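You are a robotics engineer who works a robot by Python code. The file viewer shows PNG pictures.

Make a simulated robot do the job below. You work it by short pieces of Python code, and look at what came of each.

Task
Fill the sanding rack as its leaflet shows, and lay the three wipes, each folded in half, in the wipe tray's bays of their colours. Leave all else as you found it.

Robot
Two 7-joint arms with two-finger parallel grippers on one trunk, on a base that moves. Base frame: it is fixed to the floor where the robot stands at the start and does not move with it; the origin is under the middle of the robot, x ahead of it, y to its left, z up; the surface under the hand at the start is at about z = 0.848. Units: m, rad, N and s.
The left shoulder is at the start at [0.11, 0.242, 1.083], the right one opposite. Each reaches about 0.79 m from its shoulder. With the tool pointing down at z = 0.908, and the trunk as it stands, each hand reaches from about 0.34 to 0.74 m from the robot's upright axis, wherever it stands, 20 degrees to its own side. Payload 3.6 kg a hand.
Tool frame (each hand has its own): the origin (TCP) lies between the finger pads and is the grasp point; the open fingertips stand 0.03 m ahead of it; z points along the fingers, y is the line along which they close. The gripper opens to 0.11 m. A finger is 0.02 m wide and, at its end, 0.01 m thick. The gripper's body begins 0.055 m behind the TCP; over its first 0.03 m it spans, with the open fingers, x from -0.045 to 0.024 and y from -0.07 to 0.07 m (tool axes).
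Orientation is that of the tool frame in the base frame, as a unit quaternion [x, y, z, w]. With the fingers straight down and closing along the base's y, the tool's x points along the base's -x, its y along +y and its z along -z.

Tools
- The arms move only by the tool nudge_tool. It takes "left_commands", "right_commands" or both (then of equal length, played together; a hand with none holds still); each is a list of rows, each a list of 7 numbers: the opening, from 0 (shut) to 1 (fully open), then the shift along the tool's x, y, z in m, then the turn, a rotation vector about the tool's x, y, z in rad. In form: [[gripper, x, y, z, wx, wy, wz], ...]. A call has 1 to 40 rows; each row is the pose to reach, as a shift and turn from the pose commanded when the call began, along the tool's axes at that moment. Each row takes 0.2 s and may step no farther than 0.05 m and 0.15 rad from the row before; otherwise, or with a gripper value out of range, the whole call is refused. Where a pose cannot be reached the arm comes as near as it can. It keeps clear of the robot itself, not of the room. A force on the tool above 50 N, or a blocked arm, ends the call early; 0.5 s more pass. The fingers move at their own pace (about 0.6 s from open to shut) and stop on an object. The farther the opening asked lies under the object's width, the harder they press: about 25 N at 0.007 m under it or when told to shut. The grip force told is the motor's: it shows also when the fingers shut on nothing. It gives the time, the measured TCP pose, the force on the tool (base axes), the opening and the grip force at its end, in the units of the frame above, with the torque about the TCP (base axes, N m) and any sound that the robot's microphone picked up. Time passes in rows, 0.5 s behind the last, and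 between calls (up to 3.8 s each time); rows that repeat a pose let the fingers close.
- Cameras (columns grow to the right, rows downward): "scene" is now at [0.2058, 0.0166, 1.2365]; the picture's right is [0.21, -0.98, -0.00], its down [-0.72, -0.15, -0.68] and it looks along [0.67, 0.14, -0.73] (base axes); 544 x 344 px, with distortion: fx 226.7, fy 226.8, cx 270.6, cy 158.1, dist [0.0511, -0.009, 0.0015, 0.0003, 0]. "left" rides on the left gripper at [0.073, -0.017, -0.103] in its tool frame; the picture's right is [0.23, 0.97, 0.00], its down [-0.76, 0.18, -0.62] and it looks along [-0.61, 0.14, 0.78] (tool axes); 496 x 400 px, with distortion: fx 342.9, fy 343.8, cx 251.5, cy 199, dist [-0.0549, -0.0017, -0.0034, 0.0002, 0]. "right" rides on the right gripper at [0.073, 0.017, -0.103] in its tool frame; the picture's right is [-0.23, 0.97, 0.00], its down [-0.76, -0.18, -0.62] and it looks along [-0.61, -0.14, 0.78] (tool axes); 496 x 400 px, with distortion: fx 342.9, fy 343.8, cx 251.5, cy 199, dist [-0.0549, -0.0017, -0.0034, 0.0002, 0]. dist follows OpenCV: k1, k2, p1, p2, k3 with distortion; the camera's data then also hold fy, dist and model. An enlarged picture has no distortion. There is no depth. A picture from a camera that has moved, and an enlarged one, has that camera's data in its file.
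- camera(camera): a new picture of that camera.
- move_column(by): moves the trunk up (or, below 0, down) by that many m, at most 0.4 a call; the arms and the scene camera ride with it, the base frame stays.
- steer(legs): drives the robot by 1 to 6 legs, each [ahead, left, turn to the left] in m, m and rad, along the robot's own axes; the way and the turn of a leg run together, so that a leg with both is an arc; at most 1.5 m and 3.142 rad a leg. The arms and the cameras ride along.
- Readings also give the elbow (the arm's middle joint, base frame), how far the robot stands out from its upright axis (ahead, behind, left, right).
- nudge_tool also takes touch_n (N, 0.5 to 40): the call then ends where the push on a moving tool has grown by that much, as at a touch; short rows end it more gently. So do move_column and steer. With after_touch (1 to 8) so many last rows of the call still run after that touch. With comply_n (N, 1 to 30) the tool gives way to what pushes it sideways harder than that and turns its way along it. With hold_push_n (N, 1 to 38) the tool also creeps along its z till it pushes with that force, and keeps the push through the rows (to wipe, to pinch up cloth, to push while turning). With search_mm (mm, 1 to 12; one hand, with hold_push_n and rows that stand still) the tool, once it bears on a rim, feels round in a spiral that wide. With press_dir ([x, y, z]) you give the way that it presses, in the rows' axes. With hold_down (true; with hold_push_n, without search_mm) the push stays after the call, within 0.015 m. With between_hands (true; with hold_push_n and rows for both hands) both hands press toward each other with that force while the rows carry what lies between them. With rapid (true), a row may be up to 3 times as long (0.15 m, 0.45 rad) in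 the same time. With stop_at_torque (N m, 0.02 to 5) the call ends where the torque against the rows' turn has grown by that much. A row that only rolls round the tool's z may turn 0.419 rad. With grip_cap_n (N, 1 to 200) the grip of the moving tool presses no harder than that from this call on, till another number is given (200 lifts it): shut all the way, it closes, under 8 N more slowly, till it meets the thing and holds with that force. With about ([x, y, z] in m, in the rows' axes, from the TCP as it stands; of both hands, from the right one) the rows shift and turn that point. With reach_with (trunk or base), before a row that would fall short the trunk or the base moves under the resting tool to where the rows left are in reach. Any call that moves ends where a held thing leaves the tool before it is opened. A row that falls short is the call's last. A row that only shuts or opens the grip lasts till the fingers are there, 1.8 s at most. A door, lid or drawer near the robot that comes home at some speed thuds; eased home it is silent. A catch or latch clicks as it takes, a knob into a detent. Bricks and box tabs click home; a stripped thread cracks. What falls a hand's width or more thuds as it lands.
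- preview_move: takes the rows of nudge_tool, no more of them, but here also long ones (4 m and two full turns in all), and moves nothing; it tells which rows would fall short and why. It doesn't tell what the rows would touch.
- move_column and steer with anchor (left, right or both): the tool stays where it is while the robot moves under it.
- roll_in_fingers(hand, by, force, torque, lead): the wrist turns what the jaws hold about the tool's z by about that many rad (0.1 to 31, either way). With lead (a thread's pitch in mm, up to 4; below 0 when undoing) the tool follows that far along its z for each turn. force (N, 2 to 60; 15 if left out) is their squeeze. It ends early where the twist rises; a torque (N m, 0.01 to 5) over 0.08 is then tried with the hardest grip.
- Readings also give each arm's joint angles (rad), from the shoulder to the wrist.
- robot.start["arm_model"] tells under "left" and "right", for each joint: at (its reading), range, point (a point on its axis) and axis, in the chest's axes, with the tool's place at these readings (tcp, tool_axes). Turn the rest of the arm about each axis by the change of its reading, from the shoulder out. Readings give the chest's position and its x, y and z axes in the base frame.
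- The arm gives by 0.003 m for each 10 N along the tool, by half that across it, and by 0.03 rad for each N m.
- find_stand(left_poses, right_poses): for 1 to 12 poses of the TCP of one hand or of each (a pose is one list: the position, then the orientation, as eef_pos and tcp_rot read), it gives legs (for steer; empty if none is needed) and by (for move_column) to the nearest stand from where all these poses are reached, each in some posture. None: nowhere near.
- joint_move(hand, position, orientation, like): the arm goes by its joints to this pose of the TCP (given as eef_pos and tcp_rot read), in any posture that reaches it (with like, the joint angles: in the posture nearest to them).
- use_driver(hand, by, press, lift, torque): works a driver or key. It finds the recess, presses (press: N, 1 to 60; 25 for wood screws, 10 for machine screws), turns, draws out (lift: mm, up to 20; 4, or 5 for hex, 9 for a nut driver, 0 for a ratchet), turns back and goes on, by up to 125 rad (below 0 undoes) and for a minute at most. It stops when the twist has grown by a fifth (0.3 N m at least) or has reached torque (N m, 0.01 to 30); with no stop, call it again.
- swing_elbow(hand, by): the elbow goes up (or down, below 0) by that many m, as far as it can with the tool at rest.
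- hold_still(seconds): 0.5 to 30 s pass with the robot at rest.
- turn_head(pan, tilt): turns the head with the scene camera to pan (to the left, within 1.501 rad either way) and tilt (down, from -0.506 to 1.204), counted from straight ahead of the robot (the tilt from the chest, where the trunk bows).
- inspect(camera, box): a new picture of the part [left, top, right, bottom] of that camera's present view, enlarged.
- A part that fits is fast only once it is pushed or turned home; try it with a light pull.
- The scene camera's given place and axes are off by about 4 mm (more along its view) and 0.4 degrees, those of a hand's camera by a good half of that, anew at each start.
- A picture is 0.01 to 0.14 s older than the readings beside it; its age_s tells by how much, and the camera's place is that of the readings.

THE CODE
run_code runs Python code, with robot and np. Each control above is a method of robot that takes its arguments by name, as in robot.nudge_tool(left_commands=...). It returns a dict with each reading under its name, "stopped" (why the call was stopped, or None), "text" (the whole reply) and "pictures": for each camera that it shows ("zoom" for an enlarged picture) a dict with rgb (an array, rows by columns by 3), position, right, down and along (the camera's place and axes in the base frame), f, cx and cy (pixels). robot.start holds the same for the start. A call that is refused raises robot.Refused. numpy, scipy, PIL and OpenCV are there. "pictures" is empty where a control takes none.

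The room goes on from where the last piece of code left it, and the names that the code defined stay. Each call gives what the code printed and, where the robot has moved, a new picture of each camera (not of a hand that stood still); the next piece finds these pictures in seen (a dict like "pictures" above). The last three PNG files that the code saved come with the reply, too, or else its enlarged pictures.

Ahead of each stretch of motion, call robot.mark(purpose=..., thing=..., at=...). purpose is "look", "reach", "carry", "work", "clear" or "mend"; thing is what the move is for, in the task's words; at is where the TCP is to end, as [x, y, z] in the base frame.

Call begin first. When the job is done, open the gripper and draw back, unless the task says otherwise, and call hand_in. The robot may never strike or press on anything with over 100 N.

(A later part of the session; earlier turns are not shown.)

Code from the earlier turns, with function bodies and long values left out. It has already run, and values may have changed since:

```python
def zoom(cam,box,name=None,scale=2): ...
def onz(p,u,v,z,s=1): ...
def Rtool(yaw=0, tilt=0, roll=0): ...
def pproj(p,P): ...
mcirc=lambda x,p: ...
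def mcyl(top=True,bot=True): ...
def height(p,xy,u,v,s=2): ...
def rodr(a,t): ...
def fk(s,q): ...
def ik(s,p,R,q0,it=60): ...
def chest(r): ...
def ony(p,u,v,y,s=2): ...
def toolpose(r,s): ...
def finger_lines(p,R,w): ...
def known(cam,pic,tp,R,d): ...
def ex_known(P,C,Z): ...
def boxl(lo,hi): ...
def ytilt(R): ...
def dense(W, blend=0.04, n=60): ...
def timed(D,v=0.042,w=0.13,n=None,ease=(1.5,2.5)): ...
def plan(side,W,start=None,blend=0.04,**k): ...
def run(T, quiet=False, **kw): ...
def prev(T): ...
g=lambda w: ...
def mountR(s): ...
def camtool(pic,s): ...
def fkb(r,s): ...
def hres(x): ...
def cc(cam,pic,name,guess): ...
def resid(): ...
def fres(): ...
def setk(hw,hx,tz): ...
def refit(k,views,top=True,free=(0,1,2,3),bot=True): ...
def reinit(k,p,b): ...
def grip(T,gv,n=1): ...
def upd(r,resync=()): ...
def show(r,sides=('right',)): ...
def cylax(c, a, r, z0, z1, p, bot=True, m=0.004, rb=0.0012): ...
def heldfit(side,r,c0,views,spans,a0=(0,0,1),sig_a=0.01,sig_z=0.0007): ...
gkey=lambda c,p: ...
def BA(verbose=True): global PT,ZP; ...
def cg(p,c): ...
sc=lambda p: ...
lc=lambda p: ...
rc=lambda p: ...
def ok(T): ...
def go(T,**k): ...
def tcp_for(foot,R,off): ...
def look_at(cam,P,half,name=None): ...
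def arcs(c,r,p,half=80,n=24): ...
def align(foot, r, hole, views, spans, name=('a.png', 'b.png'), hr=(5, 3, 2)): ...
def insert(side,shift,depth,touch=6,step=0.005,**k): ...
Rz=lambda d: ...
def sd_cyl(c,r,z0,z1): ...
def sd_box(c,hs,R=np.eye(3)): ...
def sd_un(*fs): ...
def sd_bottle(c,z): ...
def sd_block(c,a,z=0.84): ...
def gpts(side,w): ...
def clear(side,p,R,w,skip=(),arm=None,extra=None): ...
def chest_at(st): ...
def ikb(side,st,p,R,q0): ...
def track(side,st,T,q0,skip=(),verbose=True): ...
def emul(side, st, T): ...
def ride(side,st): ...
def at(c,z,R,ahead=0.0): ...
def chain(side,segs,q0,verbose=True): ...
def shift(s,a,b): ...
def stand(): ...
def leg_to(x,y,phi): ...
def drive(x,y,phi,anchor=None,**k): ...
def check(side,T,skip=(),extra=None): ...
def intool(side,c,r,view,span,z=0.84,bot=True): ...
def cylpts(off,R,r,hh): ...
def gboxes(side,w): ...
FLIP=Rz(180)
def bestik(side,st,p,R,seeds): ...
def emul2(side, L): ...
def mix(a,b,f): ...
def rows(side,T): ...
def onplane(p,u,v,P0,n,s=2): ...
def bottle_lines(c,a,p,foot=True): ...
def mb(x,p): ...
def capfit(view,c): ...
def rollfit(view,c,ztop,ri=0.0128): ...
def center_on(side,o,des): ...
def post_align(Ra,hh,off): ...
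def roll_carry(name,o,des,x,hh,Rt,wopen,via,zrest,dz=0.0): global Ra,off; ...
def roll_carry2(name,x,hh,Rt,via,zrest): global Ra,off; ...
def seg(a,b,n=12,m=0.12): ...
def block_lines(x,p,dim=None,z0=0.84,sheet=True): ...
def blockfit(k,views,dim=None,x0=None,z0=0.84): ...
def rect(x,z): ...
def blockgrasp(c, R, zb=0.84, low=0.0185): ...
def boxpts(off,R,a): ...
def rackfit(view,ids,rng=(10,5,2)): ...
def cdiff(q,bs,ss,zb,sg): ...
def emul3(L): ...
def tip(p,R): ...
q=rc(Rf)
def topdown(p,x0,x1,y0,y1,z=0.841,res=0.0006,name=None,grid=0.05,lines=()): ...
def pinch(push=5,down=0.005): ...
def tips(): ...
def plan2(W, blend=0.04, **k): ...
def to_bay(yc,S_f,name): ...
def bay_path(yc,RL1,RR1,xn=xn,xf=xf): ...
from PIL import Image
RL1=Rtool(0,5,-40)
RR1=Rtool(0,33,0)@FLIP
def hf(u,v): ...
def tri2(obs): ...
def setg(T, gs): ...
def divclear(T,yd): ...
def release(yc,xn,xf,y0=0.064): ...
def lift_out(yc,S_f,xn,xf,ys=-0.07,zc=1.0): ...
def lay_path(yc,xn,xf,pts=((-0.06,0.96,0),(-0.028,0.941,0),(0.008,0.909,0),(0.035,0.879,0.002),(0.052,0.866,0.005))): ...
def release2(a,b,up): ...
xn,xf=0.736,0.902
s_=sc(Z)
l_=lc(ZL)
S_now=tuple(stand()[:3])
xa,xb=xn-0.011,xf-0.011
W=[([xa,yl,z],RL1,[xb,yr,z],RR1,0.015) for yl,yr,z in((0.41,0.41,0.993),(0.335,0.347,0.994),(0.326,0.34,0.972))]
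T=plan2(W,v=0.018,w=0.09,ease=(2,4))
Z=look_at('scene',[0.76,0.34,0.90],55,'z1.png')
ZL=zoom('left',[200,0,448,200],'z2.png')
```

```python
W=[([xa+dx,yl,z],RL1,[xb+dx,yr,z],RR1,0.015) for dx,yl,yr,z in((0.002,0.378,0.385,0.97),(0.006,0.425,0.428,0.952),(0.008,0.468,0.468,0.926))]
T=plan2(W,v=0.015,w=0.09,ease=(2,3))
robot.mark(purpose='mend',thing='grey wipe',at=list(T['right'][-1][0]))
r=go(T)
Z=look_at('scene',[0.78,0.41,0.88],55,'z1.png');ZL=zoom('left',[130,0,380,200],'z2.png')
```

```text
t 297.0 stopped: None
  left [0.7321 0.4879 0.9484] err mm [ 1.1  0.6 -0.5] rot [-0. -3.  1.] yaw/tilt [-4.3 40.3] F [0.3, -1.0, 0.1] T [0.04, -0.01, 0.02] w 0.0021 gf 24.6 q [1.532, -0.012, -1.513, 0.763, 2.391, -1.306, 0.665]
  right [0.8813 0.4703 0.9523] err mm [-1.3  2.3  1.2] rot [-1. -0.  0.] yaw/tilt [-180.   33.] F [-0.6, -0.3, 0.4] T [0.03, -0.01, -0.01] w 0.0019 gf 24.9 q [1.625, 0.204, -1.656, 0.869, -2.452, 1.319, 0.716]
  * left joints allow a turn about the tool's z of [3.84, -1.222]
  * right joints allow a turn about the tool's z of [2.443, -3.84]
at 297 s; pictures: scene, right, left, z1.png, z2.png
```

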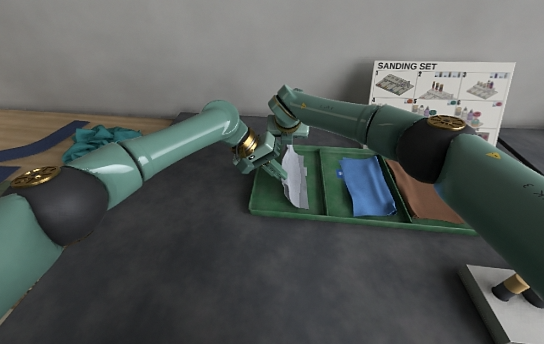

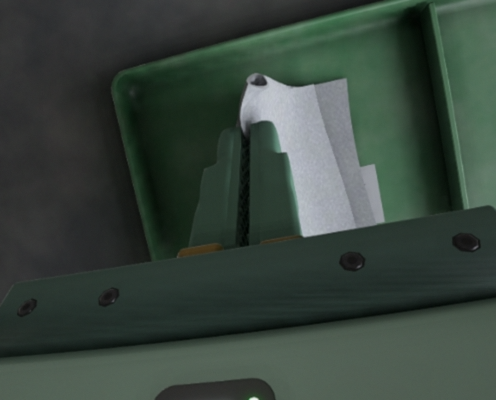

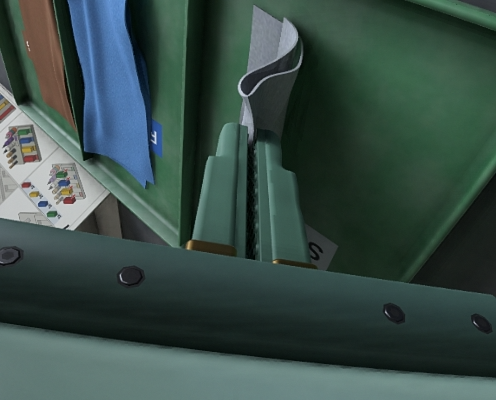

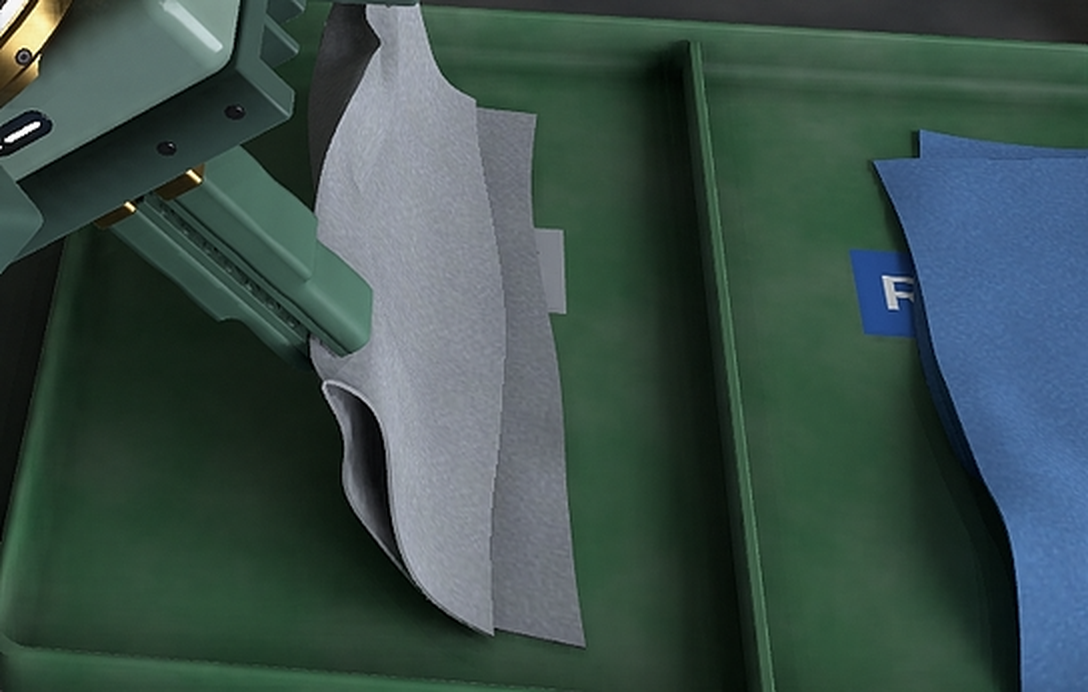

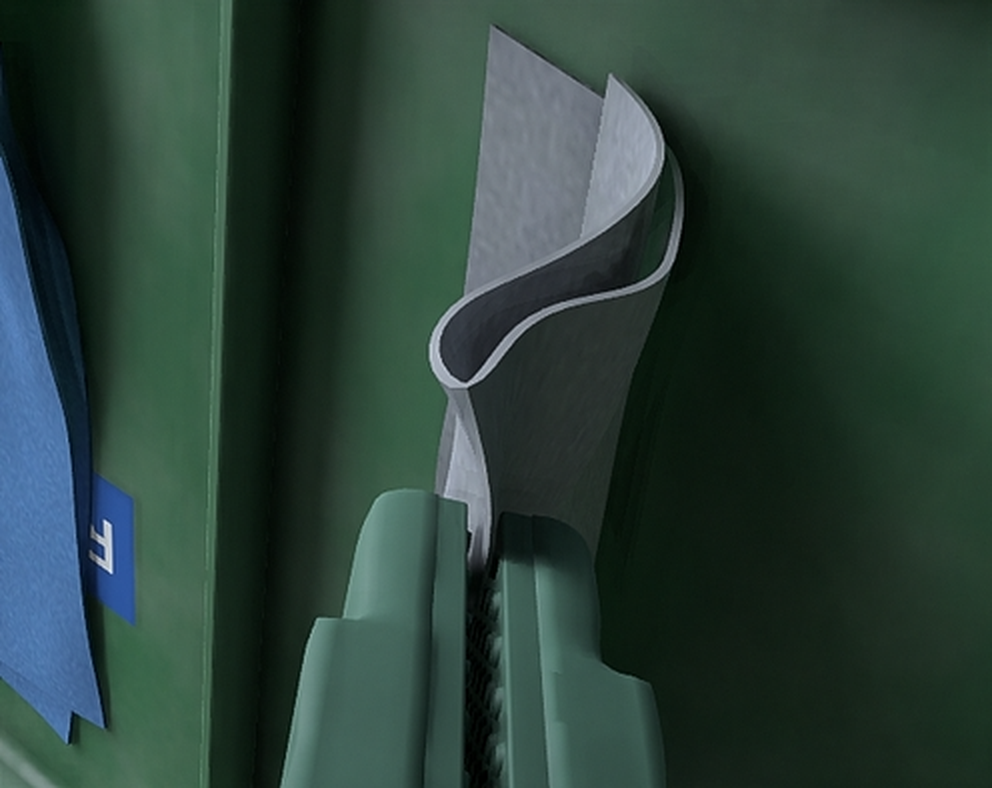

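```python
s_=sc(Z)
for u,v,z in((584,647,.845),(494,634,.848),(536,114,.845),(476,100,.848)): print((u,v),onz(s_,u,v,z,2).round(3))
xa,xb=xn-0.002,xf-0.002
W=[([xa,yl,z],RL1,[xb,yr,z],RR1,0.015) for yl,yr,z in((0.445,0.45,0.941),(0.412,0.424,0.942))]
T=plan2(W,v=0.012,w=0.09,ease=(2,3))
robot.mark(purpose='mend',thing='grey wipe',at=list(T['right'][-1][0]))
r=go(T)
Z=look_at('scene',[0.78,0.40,0.88],55,'z1.png');ZL=zoom('left',[180,0,430,200],'z2.png')
```

```text
(584, 647) [0.701 0.396 0.845]
(494, 634) [0.7   0.421 0.848]
(536, 114) [0.932 0.41  0.845]
(476, 100) [0.934 0.432 0.848]
t 298.9 stopped: None
  left [0.7314 0.4328 0.9648] err mm [-0.6  1.5 -0.1] rot [ 1. -3.  3.] yaw/tilt [-4.2 40.3] F [-0.5, -0.5, -0.4] T [0.0, 0.01, 0.02] w 0.0021 gf 25.2 q [1.555, -0.157, -1.503, 0.663, 2.367, -1.3, 0.716]
  right [0.8829 0.4255 0.968 ] err mm [-0.8  1.5  0.8] rot [-1.  3.  1.] yaw/tilt [-180.    32.8] F [0.2, -0.1, 0.6] T [0.01, 0.02, 0.0] w 0.0019 gf 25.6 q [1.662, 0.36, -1.662, 1.044, -2.452, 1.349, 0.716]
  * left joints allow a turn about the tool's z of [3.84, -1.222]
  * right joints allow a turn about the tool's z of [2.443, -3.84]
at 299 s; pictures: scene, right, left, z1.png, z2.png
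```

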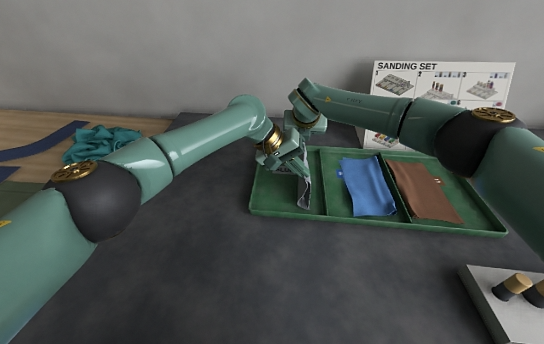

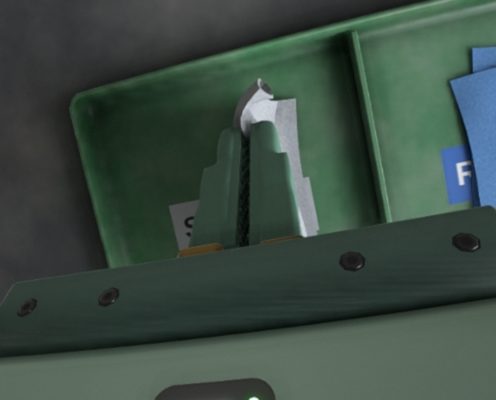

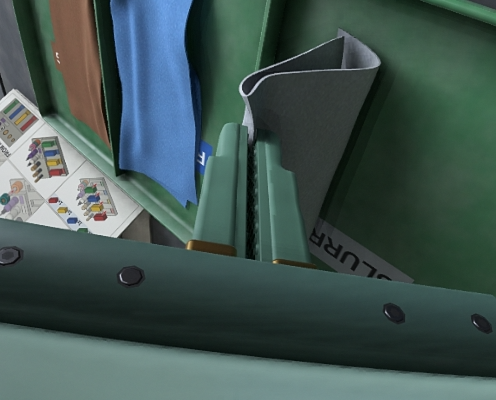

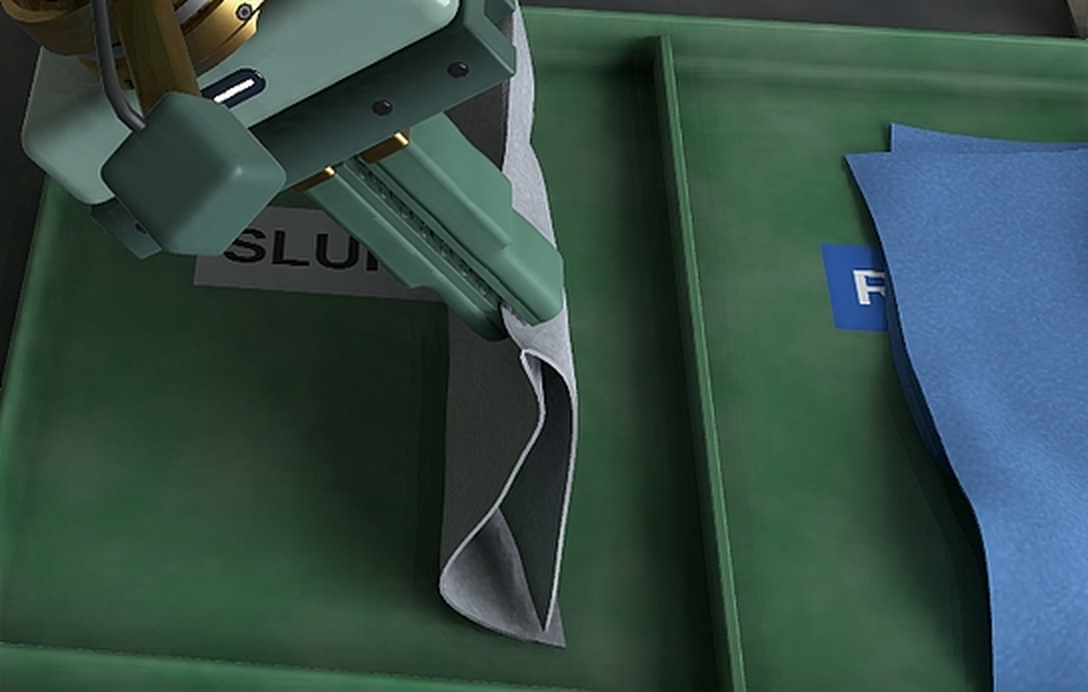

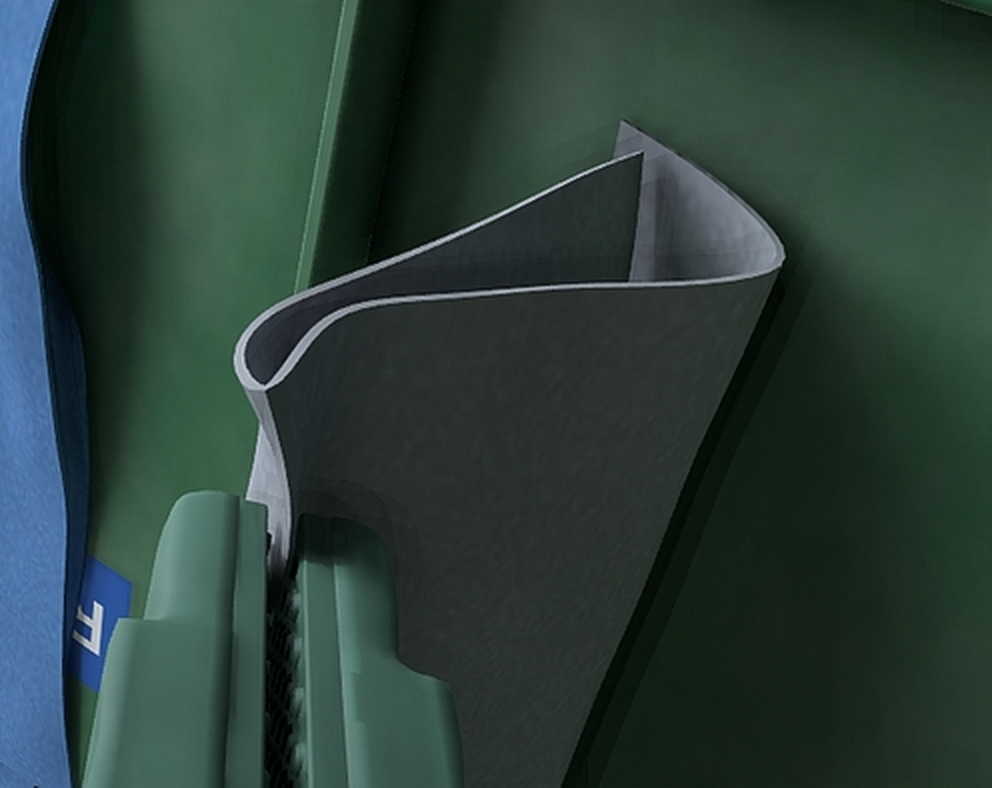

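```python
W=[([xa,yl,z+dz],RL1,[xb,yr,z],RR1,0.015) for yl,yr,z,dz in((0.432,0.444,0.935,0),(0.456,0.467,0.911,0),(0.478,0.488,0.88,0.002),(0.491,0.5,0.865,0.004))]
T=plan2(W,v=0.013,w=0.09,ease=(2,3))
print(divclear(T,0.556))
robot.mark(purpose='carry',thing='grey wipe',at=list(T['right'][-1][0]))
r=go(T)
Z=look_at('scene',[0.8,0.45,0.87],65,'z1.png')
```

```text
{'left': (np.float64(30.4), np.float64(0.8585)), 'right': (np.float64(37.3), np.float64(0.8596))}
t 302.1 stopped: None
  left [0.7328 0.5113 0.893 ] err mm [0.8 1.  1.1] rot [-1. -2.  4.] yaw/tilt [-4.  40.3] F [0.0, 0.1, -0.6] T [0.05, 0.03, -0.01] w 0.0021 gf 24.3 q [1.417, -0.033, -1.449, 0.625, 2.335, -1.318, 0.517]
  right [0.883  0.5021 0.8914] err mm [-0.7  2.1  1.3] rot [-2.  2.  1.] yaw/tilt [-179.9   32.9] F [-0.1, -0.3, 0.0] T [0.01, 0.04, 0.01] w 0.0019 gf 24.5 q [1.499, -0.016, -1.627, 0.497, -2.431, 1.154, 0.672]
  * left joints allow a turn about the tool's z of [3.491, -1.222]
  * right joints allow a turn about the tool's z of [2.443, -3.665]
at 302 s; pictures: scene, right, left, z1.png
```

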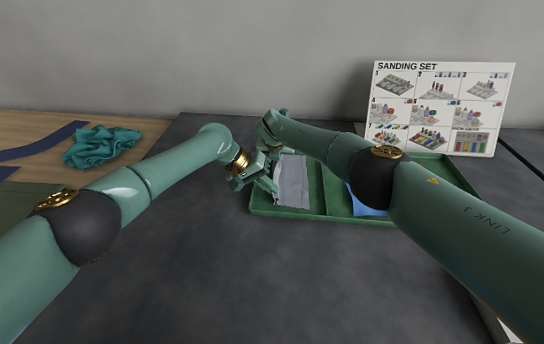

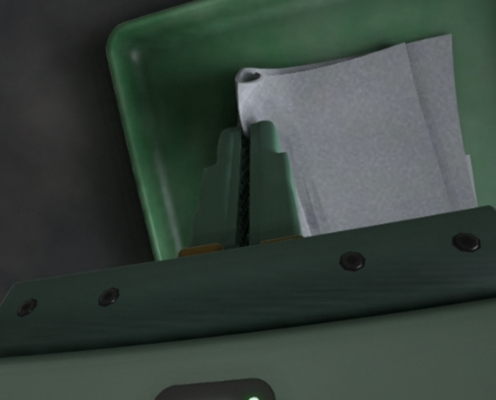

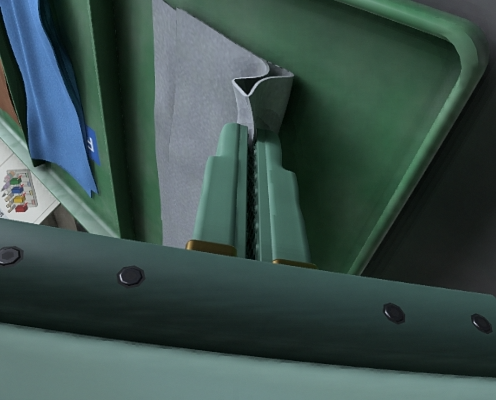

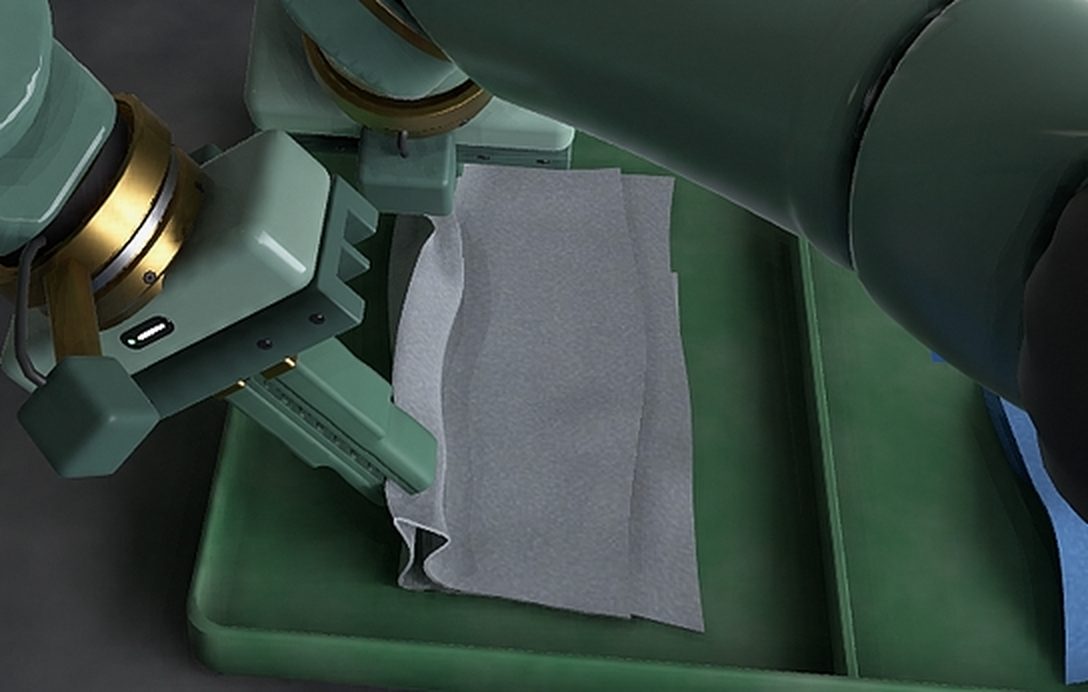

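```python
T=release2([xa,0.495,0.871],[xb,0.501,0.867],[np.array([0,0.008,0.022]),np.array([0,0.004,0.025]),np.array([-0.005,0.015,0])])
print(divclear(T,0.556),len(T['left']))
robot.mark(purpose='clear',thing='grey wipe',at=list(T['right'][-1][0]))
r=go(T)
Z=look_at('scene',[0.8,0.45,0.86],65,'z1.png')
```

```text
{'left': (np.float64(20.0), np.float64(0.8551)), 'right': (np.float64(28.1), np.float64(0.8606))} 11
t 304.9 stopped: None
  left [0.727  0.5308 0.9743] err mm [0.1 1.6 1.4] rot [ 1. -3. -3.] yaw/tilt [-4.5 40.2] F [-0.5, -0.1, -0.1] T [0.0, -0.01, 0.03] w 0.0404 gf 0.1 q [1.56, 0.108, -1.475, 0.873, 2.41, -1.377, 0.703]
  right [0.8771 0.5184 0.9771] err mm [-1.5  2.4  1.9] rot [-1.  3.  0.] yaw/tilt [-180.    32.8] F [0.3, -0.8, 0.6] T [0.0, -0.03, 0.01] w 0.04 gf 0.0 q [1.66, 0.028, -1.646, 0.658, -2.414, 1.349, 0.646]
  * left joints allow a turn about the tool's z of [3.84, -1.222]
  * right joints allow a turn about the tool's z of [2.443, -3.665]
at 305 s; pictures: scene, right, left, z1.png
```

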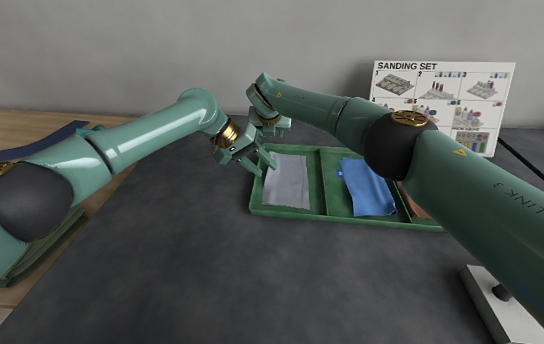

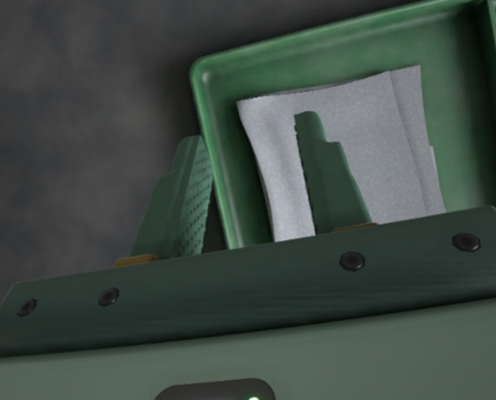

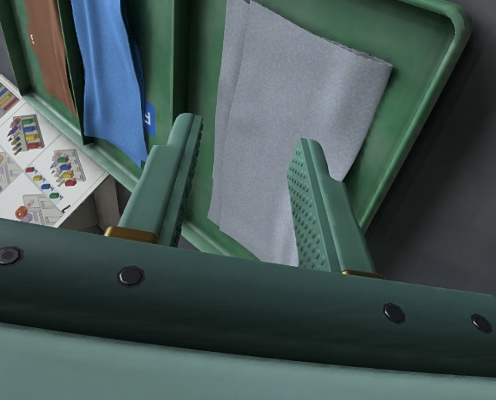

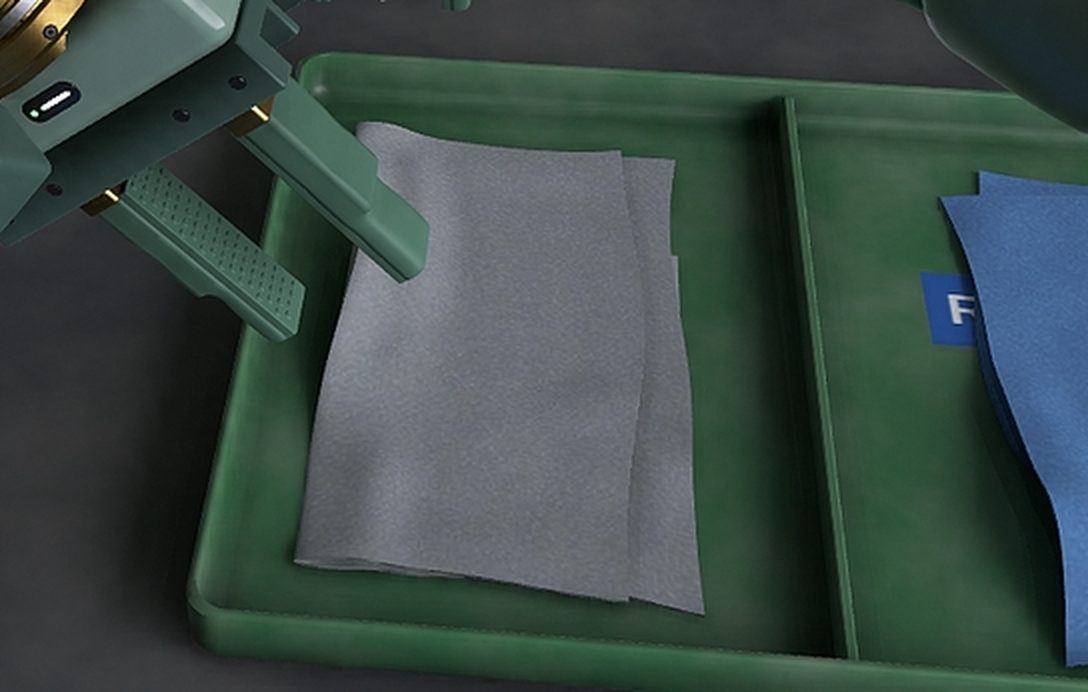

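```python
s_=sc(Z)
for u,v,z in((704,613,.845),(628,601,.847),(675,160,.845),(621,151,.847),(296,563,.847),(362,124,.852)): print((u,v),onz(s_,u,v,z,2).round(3))
Zb=look_at('scene',[0.8,0.25,0.85],50,'z1.png');ZL=zoom('left',[0,0,200,200],'z2.png')
```

```text
(704, 613) [0.7   0.394 0.845]
(628, 601) [0.7   0.418 0.847]
(675, 160) [0.931 0.402 0.845]
(621, 151) [0.932 0.424 0.847]
(296, 563) [0.703 0.527 0.847]
(362, 124) [0.931 0.533 0.852]
at 305 s; pictures: z1.png, z2.png
```

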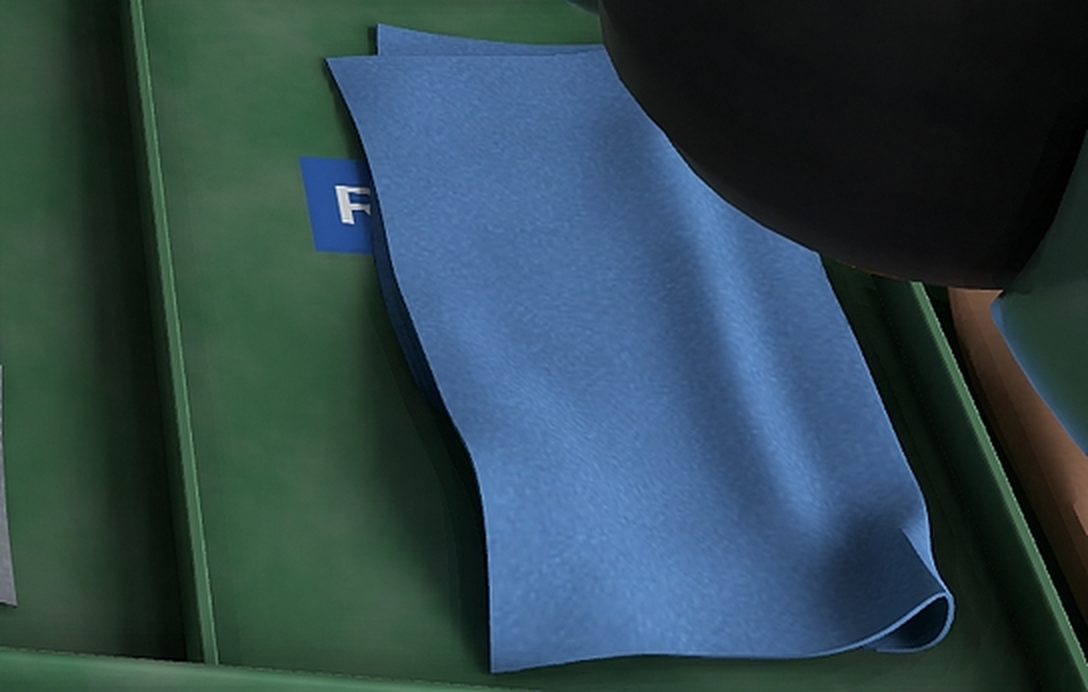

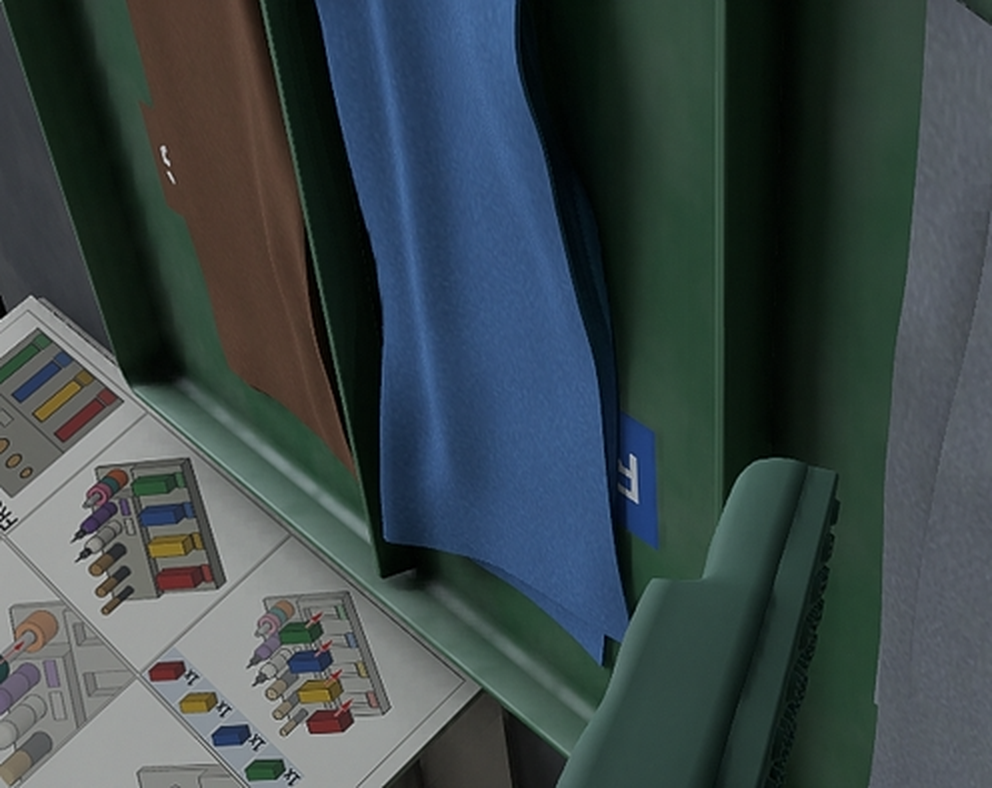

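```python
s_=sc(Zb);l_=lc(ZL)
es=[(327,59),(358,125),(378,200),(395,275),(420,350),(445,412),(470,455),(484,520),(490,600),(493,673)]
el=[(520,0),(514,40),(519,90),(545,160),(570,260),(595,365),(605,480),(626,630)]
from scipy.interpolate import interp1d
fe=interp1d([v for u,v in es],[u for u,v in es],fill_value='extrapolate')
for u,v in el:
    best=min(((abs((q:=pproj(s_,onz(l_,u,v,z,2))[0]*2+0.5)[0]-fe(q[1])),z) for z in np.arange(0.835,0.90,0.0005)))
    print((u,v),round(best[0],1),onz(l_,u,v,best[1],2).round(3))
for u,v in((372,250),(390,320),(415,375),(440,410)): print('bottom',onz(s_,u,v,0.845,2).round(3))
for u,v in((560,140),(590,200),(610,290),(620,400)): print('bottomL',onz(l_,u,v,0.845,2).round(3))
Z2=look_at('scene',[0.75,0.275,0.85],22)
im=np.clip((Z2['rgb']/255.)**0.5*255,0,255).astype(np.uint8);Image.fromarray(im).resize((1088,692),Image.LANCZOS).save('z1.png')
Z3=zoom('left',[85,0,155,70]);im=np.clip((Z3['rgb']/255.)**0.45*255,0,255).astype(np.uint8);I=Image.fromarray(im);I.resize((I.width*2,I.height*2),Image.LANCZOS).save('z2.png')
```

```text
(520, 0) 1.1 [0.732 0.281 0.861]
(514, 40) 0.2 [0.74  0.282 0.864]
(519, 90) 0.1 [0.75  0.284 0.866]
(545, 160) 0.6 [0.766 0.285 0.861]
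(570, 260) 0.0 [0.791 0.287 0.857]
(595, 365) 0.5 [0.821 0.288 0.851]
(605, 480) 0.5 [0.858 0.289 0.851]
(626, 630) 0.8 [0.909 0.296 0.851]
bottom [0.836 0.291 0.845]
bottom [0.808 0.289 0.845]
bottom [0.788 0.285 0.845]
bottom [0.776 0.28  0.845]
bottomL [0.768 0.268 0.845]
bottomL [0.78  0.28  0.845]
bottomL [0.801 0.287 0.845]
bottomL [0.833 0.289 0.845]
at 305 s; pictures: z1.png, z2.png
```

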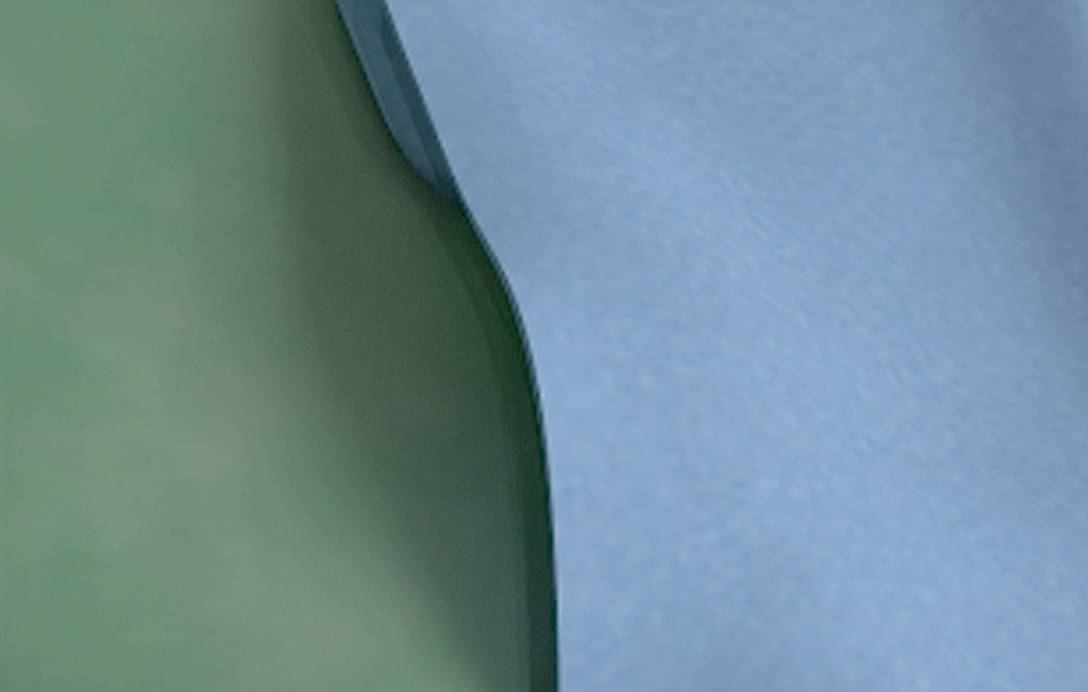

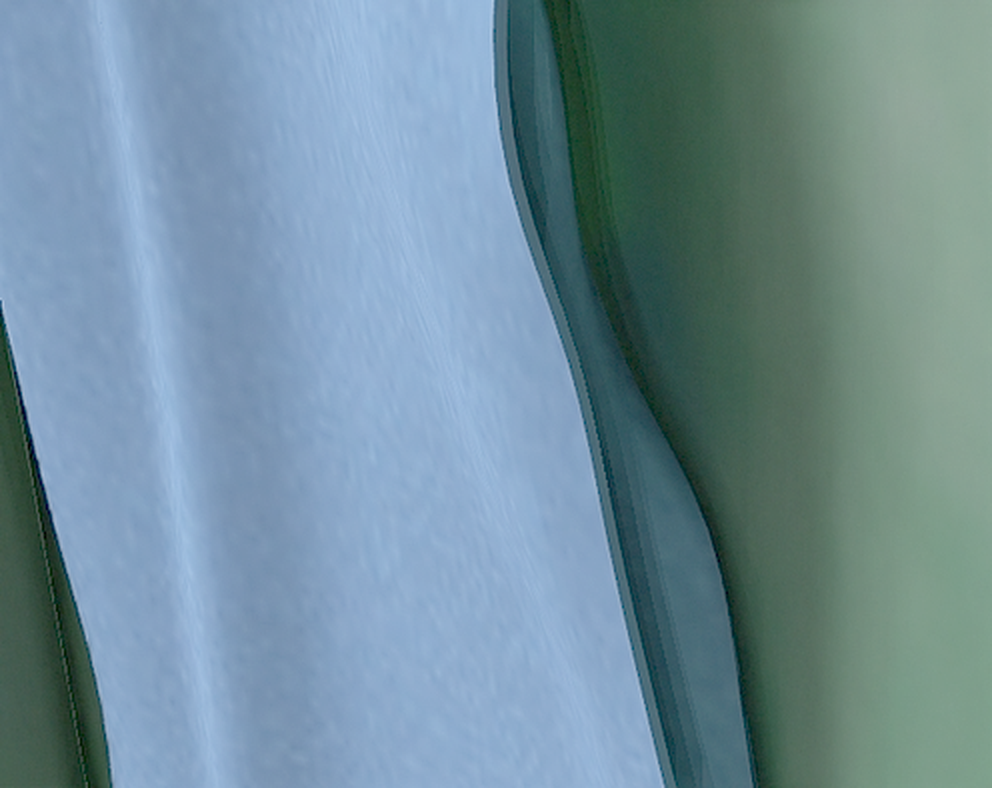

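```python
for S in ((0.148,0.17,15.4),(0.148,0.19,15.4),(0.148,0.16,19),(0.148,0.19,19)):
  for RL,RR,nm in ((Rtool(0,24,0),Rtool(0,36,0)@FLIP,'24/36'),(Rtool(0,20,-12),Rtool(0,35,0)@FLIP,'20,-12/35')):
    t=emul3([(S,tip([0.733+dx,y,z],RL),tip([0.918+dx,y,z],RR)) for dx,y,z in((0,0.18,0.93),(0,0.178,0.853),(-0.006,0.19,0.985),(-0.006,0.25,0.92),(-0.006,0.3,0.864),(-0.01,0.31,0.95))])
    print(S,nm,t[:330])
```

```text
(0.148, 0.17, 15.4) 24/36 left hand would fall short: row 6 (row 6: the arm would meet the other arm; short by 0.009 m and 0.0 rad; another posture of the arm reaches the last pose; with reach_with the robot looks for a place from which the rows are in reach)
right hand would fall short: row 5, 6 (row 5: the arm is stretched; short by 0.038 m and 0.0 rad
(0.148, 0.17, 15.4) 20,-12/35 right hand would fall short: row 5, 6 (row 5: the arm is stretched; short by 0.046 m and 0.0 rad; the last pose is in reach with the trunk moved by -0.05 m; with reach_with the robot looks for a place from which the rows are in reach)
(0.148, 0.19, 15.4) 24/36 right hand would fall short: row 5, 6 (row 5: the arm is stretched; short by 0.019 m and 0.0 rad; another posture of the arm reaches the last pose; with reach_with the robot looks for a place from which the rows are in reach)
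(0.148, 0.19, 15.4) 20,-12/35 right hand would fall short: row 5, 6 (row 5: the arm is stretched; short by 0.025 m and 0.0 rad; another posture of the arm reaches the last pose; with reach_with the robot looks for a place from which the rows are in reach)
(0.148, 0.16, 19) 24/36 right hand would fall short: row 5, 6 (row 5: the arm is stretched; short by 0.019 m and 0.0 rad; another posture of the arm reaches the last pose; with reach_with the robot looks for a place from which the rows are in reach)
(0.148, 0.16, 19) 20,-12/35 right hand would fall short: row 5, 6 (row 5: the arm is stretched; short by 0.025 m and 0.0 rad; the last pose is in reach with the trunk moved by -0.15 m; with reach_with the robot looks for a place from which the rows are in reach)
(0.148, 0.19, 19) 24/36 left hand would fall short: row 2 (row 2: joint 2 at its end (1 is at the shoulder); short by 0.038 m and 0.0 rad; another posture of the arm reaches the last pose; with reach_with the robot looks for a place from which the rows are in reach)
(0.148, 0.19, 19) 20,-12/35 every row is in reach
at 305 s; pictures: scene
```

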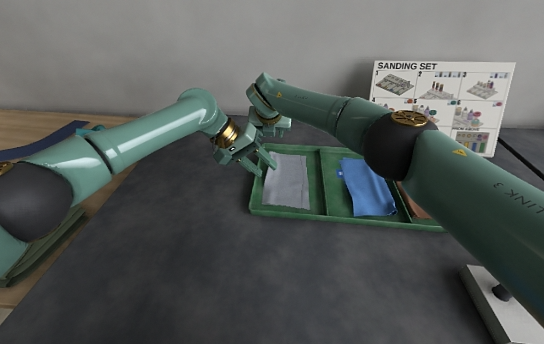

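```python
for S in ((0.146,0.20,15.4),(0.146,0.19,17),(0.146,0.21,15.4)):
  for RL,RR,nm in ((Rtool(0,27,0),Rtool(0,36,0)@FLIP,'27/36'),(Rtool(0,24,-8),Rtool(0,36,0)@FLIP,'24,-8/36'),(Rtool(0,22,-12),Rtool(0,36,0)@FLIP,'22,-12/36')):
    t=emul3([(S,tip([0.736+dx,y,z],RL),tip([0.913+dx,y,z],RR)) for dx,y,z in((0,0.18,0.93),(0,0.172,0.85),(-0.004,0.18,0.99),(-0.004,0.25,0.92),(-0.004,0.3,0.864),(-0.012,0.305,0.95))])
    print(S,nm,t[:200].replace('\n',' | '))
```

```text
(0.146, 0.2, 15.4) 27/36 right hand would fall short: row 5 (row 5: the arm is stretched; short by 0.007 m and 0.0 rad; another posture of the arm reaches the last pose; with reach_with the robot looks for a place from which 
(0.146, 0.2, 15.4) 24,-8/36 right hand would fall short: row 5 (row 5: the arm is stretched; short by 0.007 m and 0.0 rad; another posture of the arm reaches the last pose; with reach_with the robot looks for a place from which 
(0.146, 0.2, 15.4) 22,-12/36 right hand would fall short: row 5 (row 5: the arm is stretched; short by 0.008 m and 0.0 rad; another posture of the arm reaches the last pose; with reach_with the robot looks for a place from which 
(0.146, 0.19, 17) 27/36 right hand would fall short: row 5 (row 5: the arm is stretched; short by 0.004 m and 0.0 rad; another posture of the arm reaches the last pose; with reach_with the robot looks for a place from which 
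(0.146, 0.19, 17) 24,-8/36 right hand would fall short: row 5 (row 5: the arm is stretched; short by 0.004 m and 0.0 rad; another posture of the arm reaches the last pose; with reach_with the robot looks for a place from which 
(0.146, 0.19, 17) 22,-12/36 right hand would fall short: row 5 (row 5: the arm is stretched; short by 0.005 m and 0.0 rad; another posture of the arm reaches the last pose; with reach_with the robot looks for a place from which 
(0.146, 0.21, 15.4) 27/36 every row is in reach
(0.146, 0.21, 15.4) 24,-8/36 every row is in reach
(0.146, 0.21, 15.4) 22,-12/36 every row is in reach
at 305 s; pictures: scene
```

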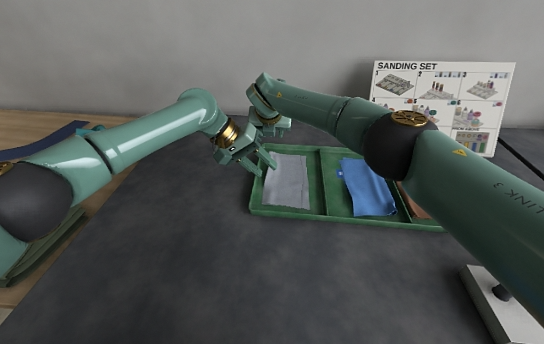

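```python
robot.mark(purpose='mend',thing='blue wipe',at=[0.895,0.178,0.877])
r=drive(0.146,0.209,15.4)
print(tips())
Z=look_at('scene',[0.8,0.22,0.855],55,'z1.png');ZL=zoom('left',[90,0,340,200],'z2.png');ZR=zoom('right',[246,20,496,220],'z3.png')
```

```text
t 307.0 stopped: None
  left [0.7298 0.312  0.9726] err mm [0. 0. 0.] rot [-0.  0. -0.] yaw/tilt [-4.5 40.2] F [0.7, -0.7, -0.1] T [0.01, -0.02, 0.0] w 0.0404 gf 0.0 q [1.56, 0.106, -1.475, 0.869, 2.412, -1.379, 0.702]
  right [0.8801 0.2998 0.9769] err mm [0. 0. 0.] rot [-0.  0.  0.] yaw/tilt [179.9  32.8] F [-0.4, 0.0, -0.7] T [-0.04, -0.03, -0.02] w 0.04 gf 0.0 q [1.66, 0.03, -1.646, 0.658, -2.414, 1.349, 0.646]
leg [-0.056 -0.21   0.002] stand [ 0.1443  0.2058 15.2843  0.0981] [0.1429, 0.2062, 0.267] [0.765, 0.305, 0.315, 0.299]
{'left': array([0.7318, 0.2927, 0.9496]), 'right': array([0.8963, 0.2997, 0.9517])}
at 307 s; pictures: scene, right, left, z1.png, z2.png, z3.png
```

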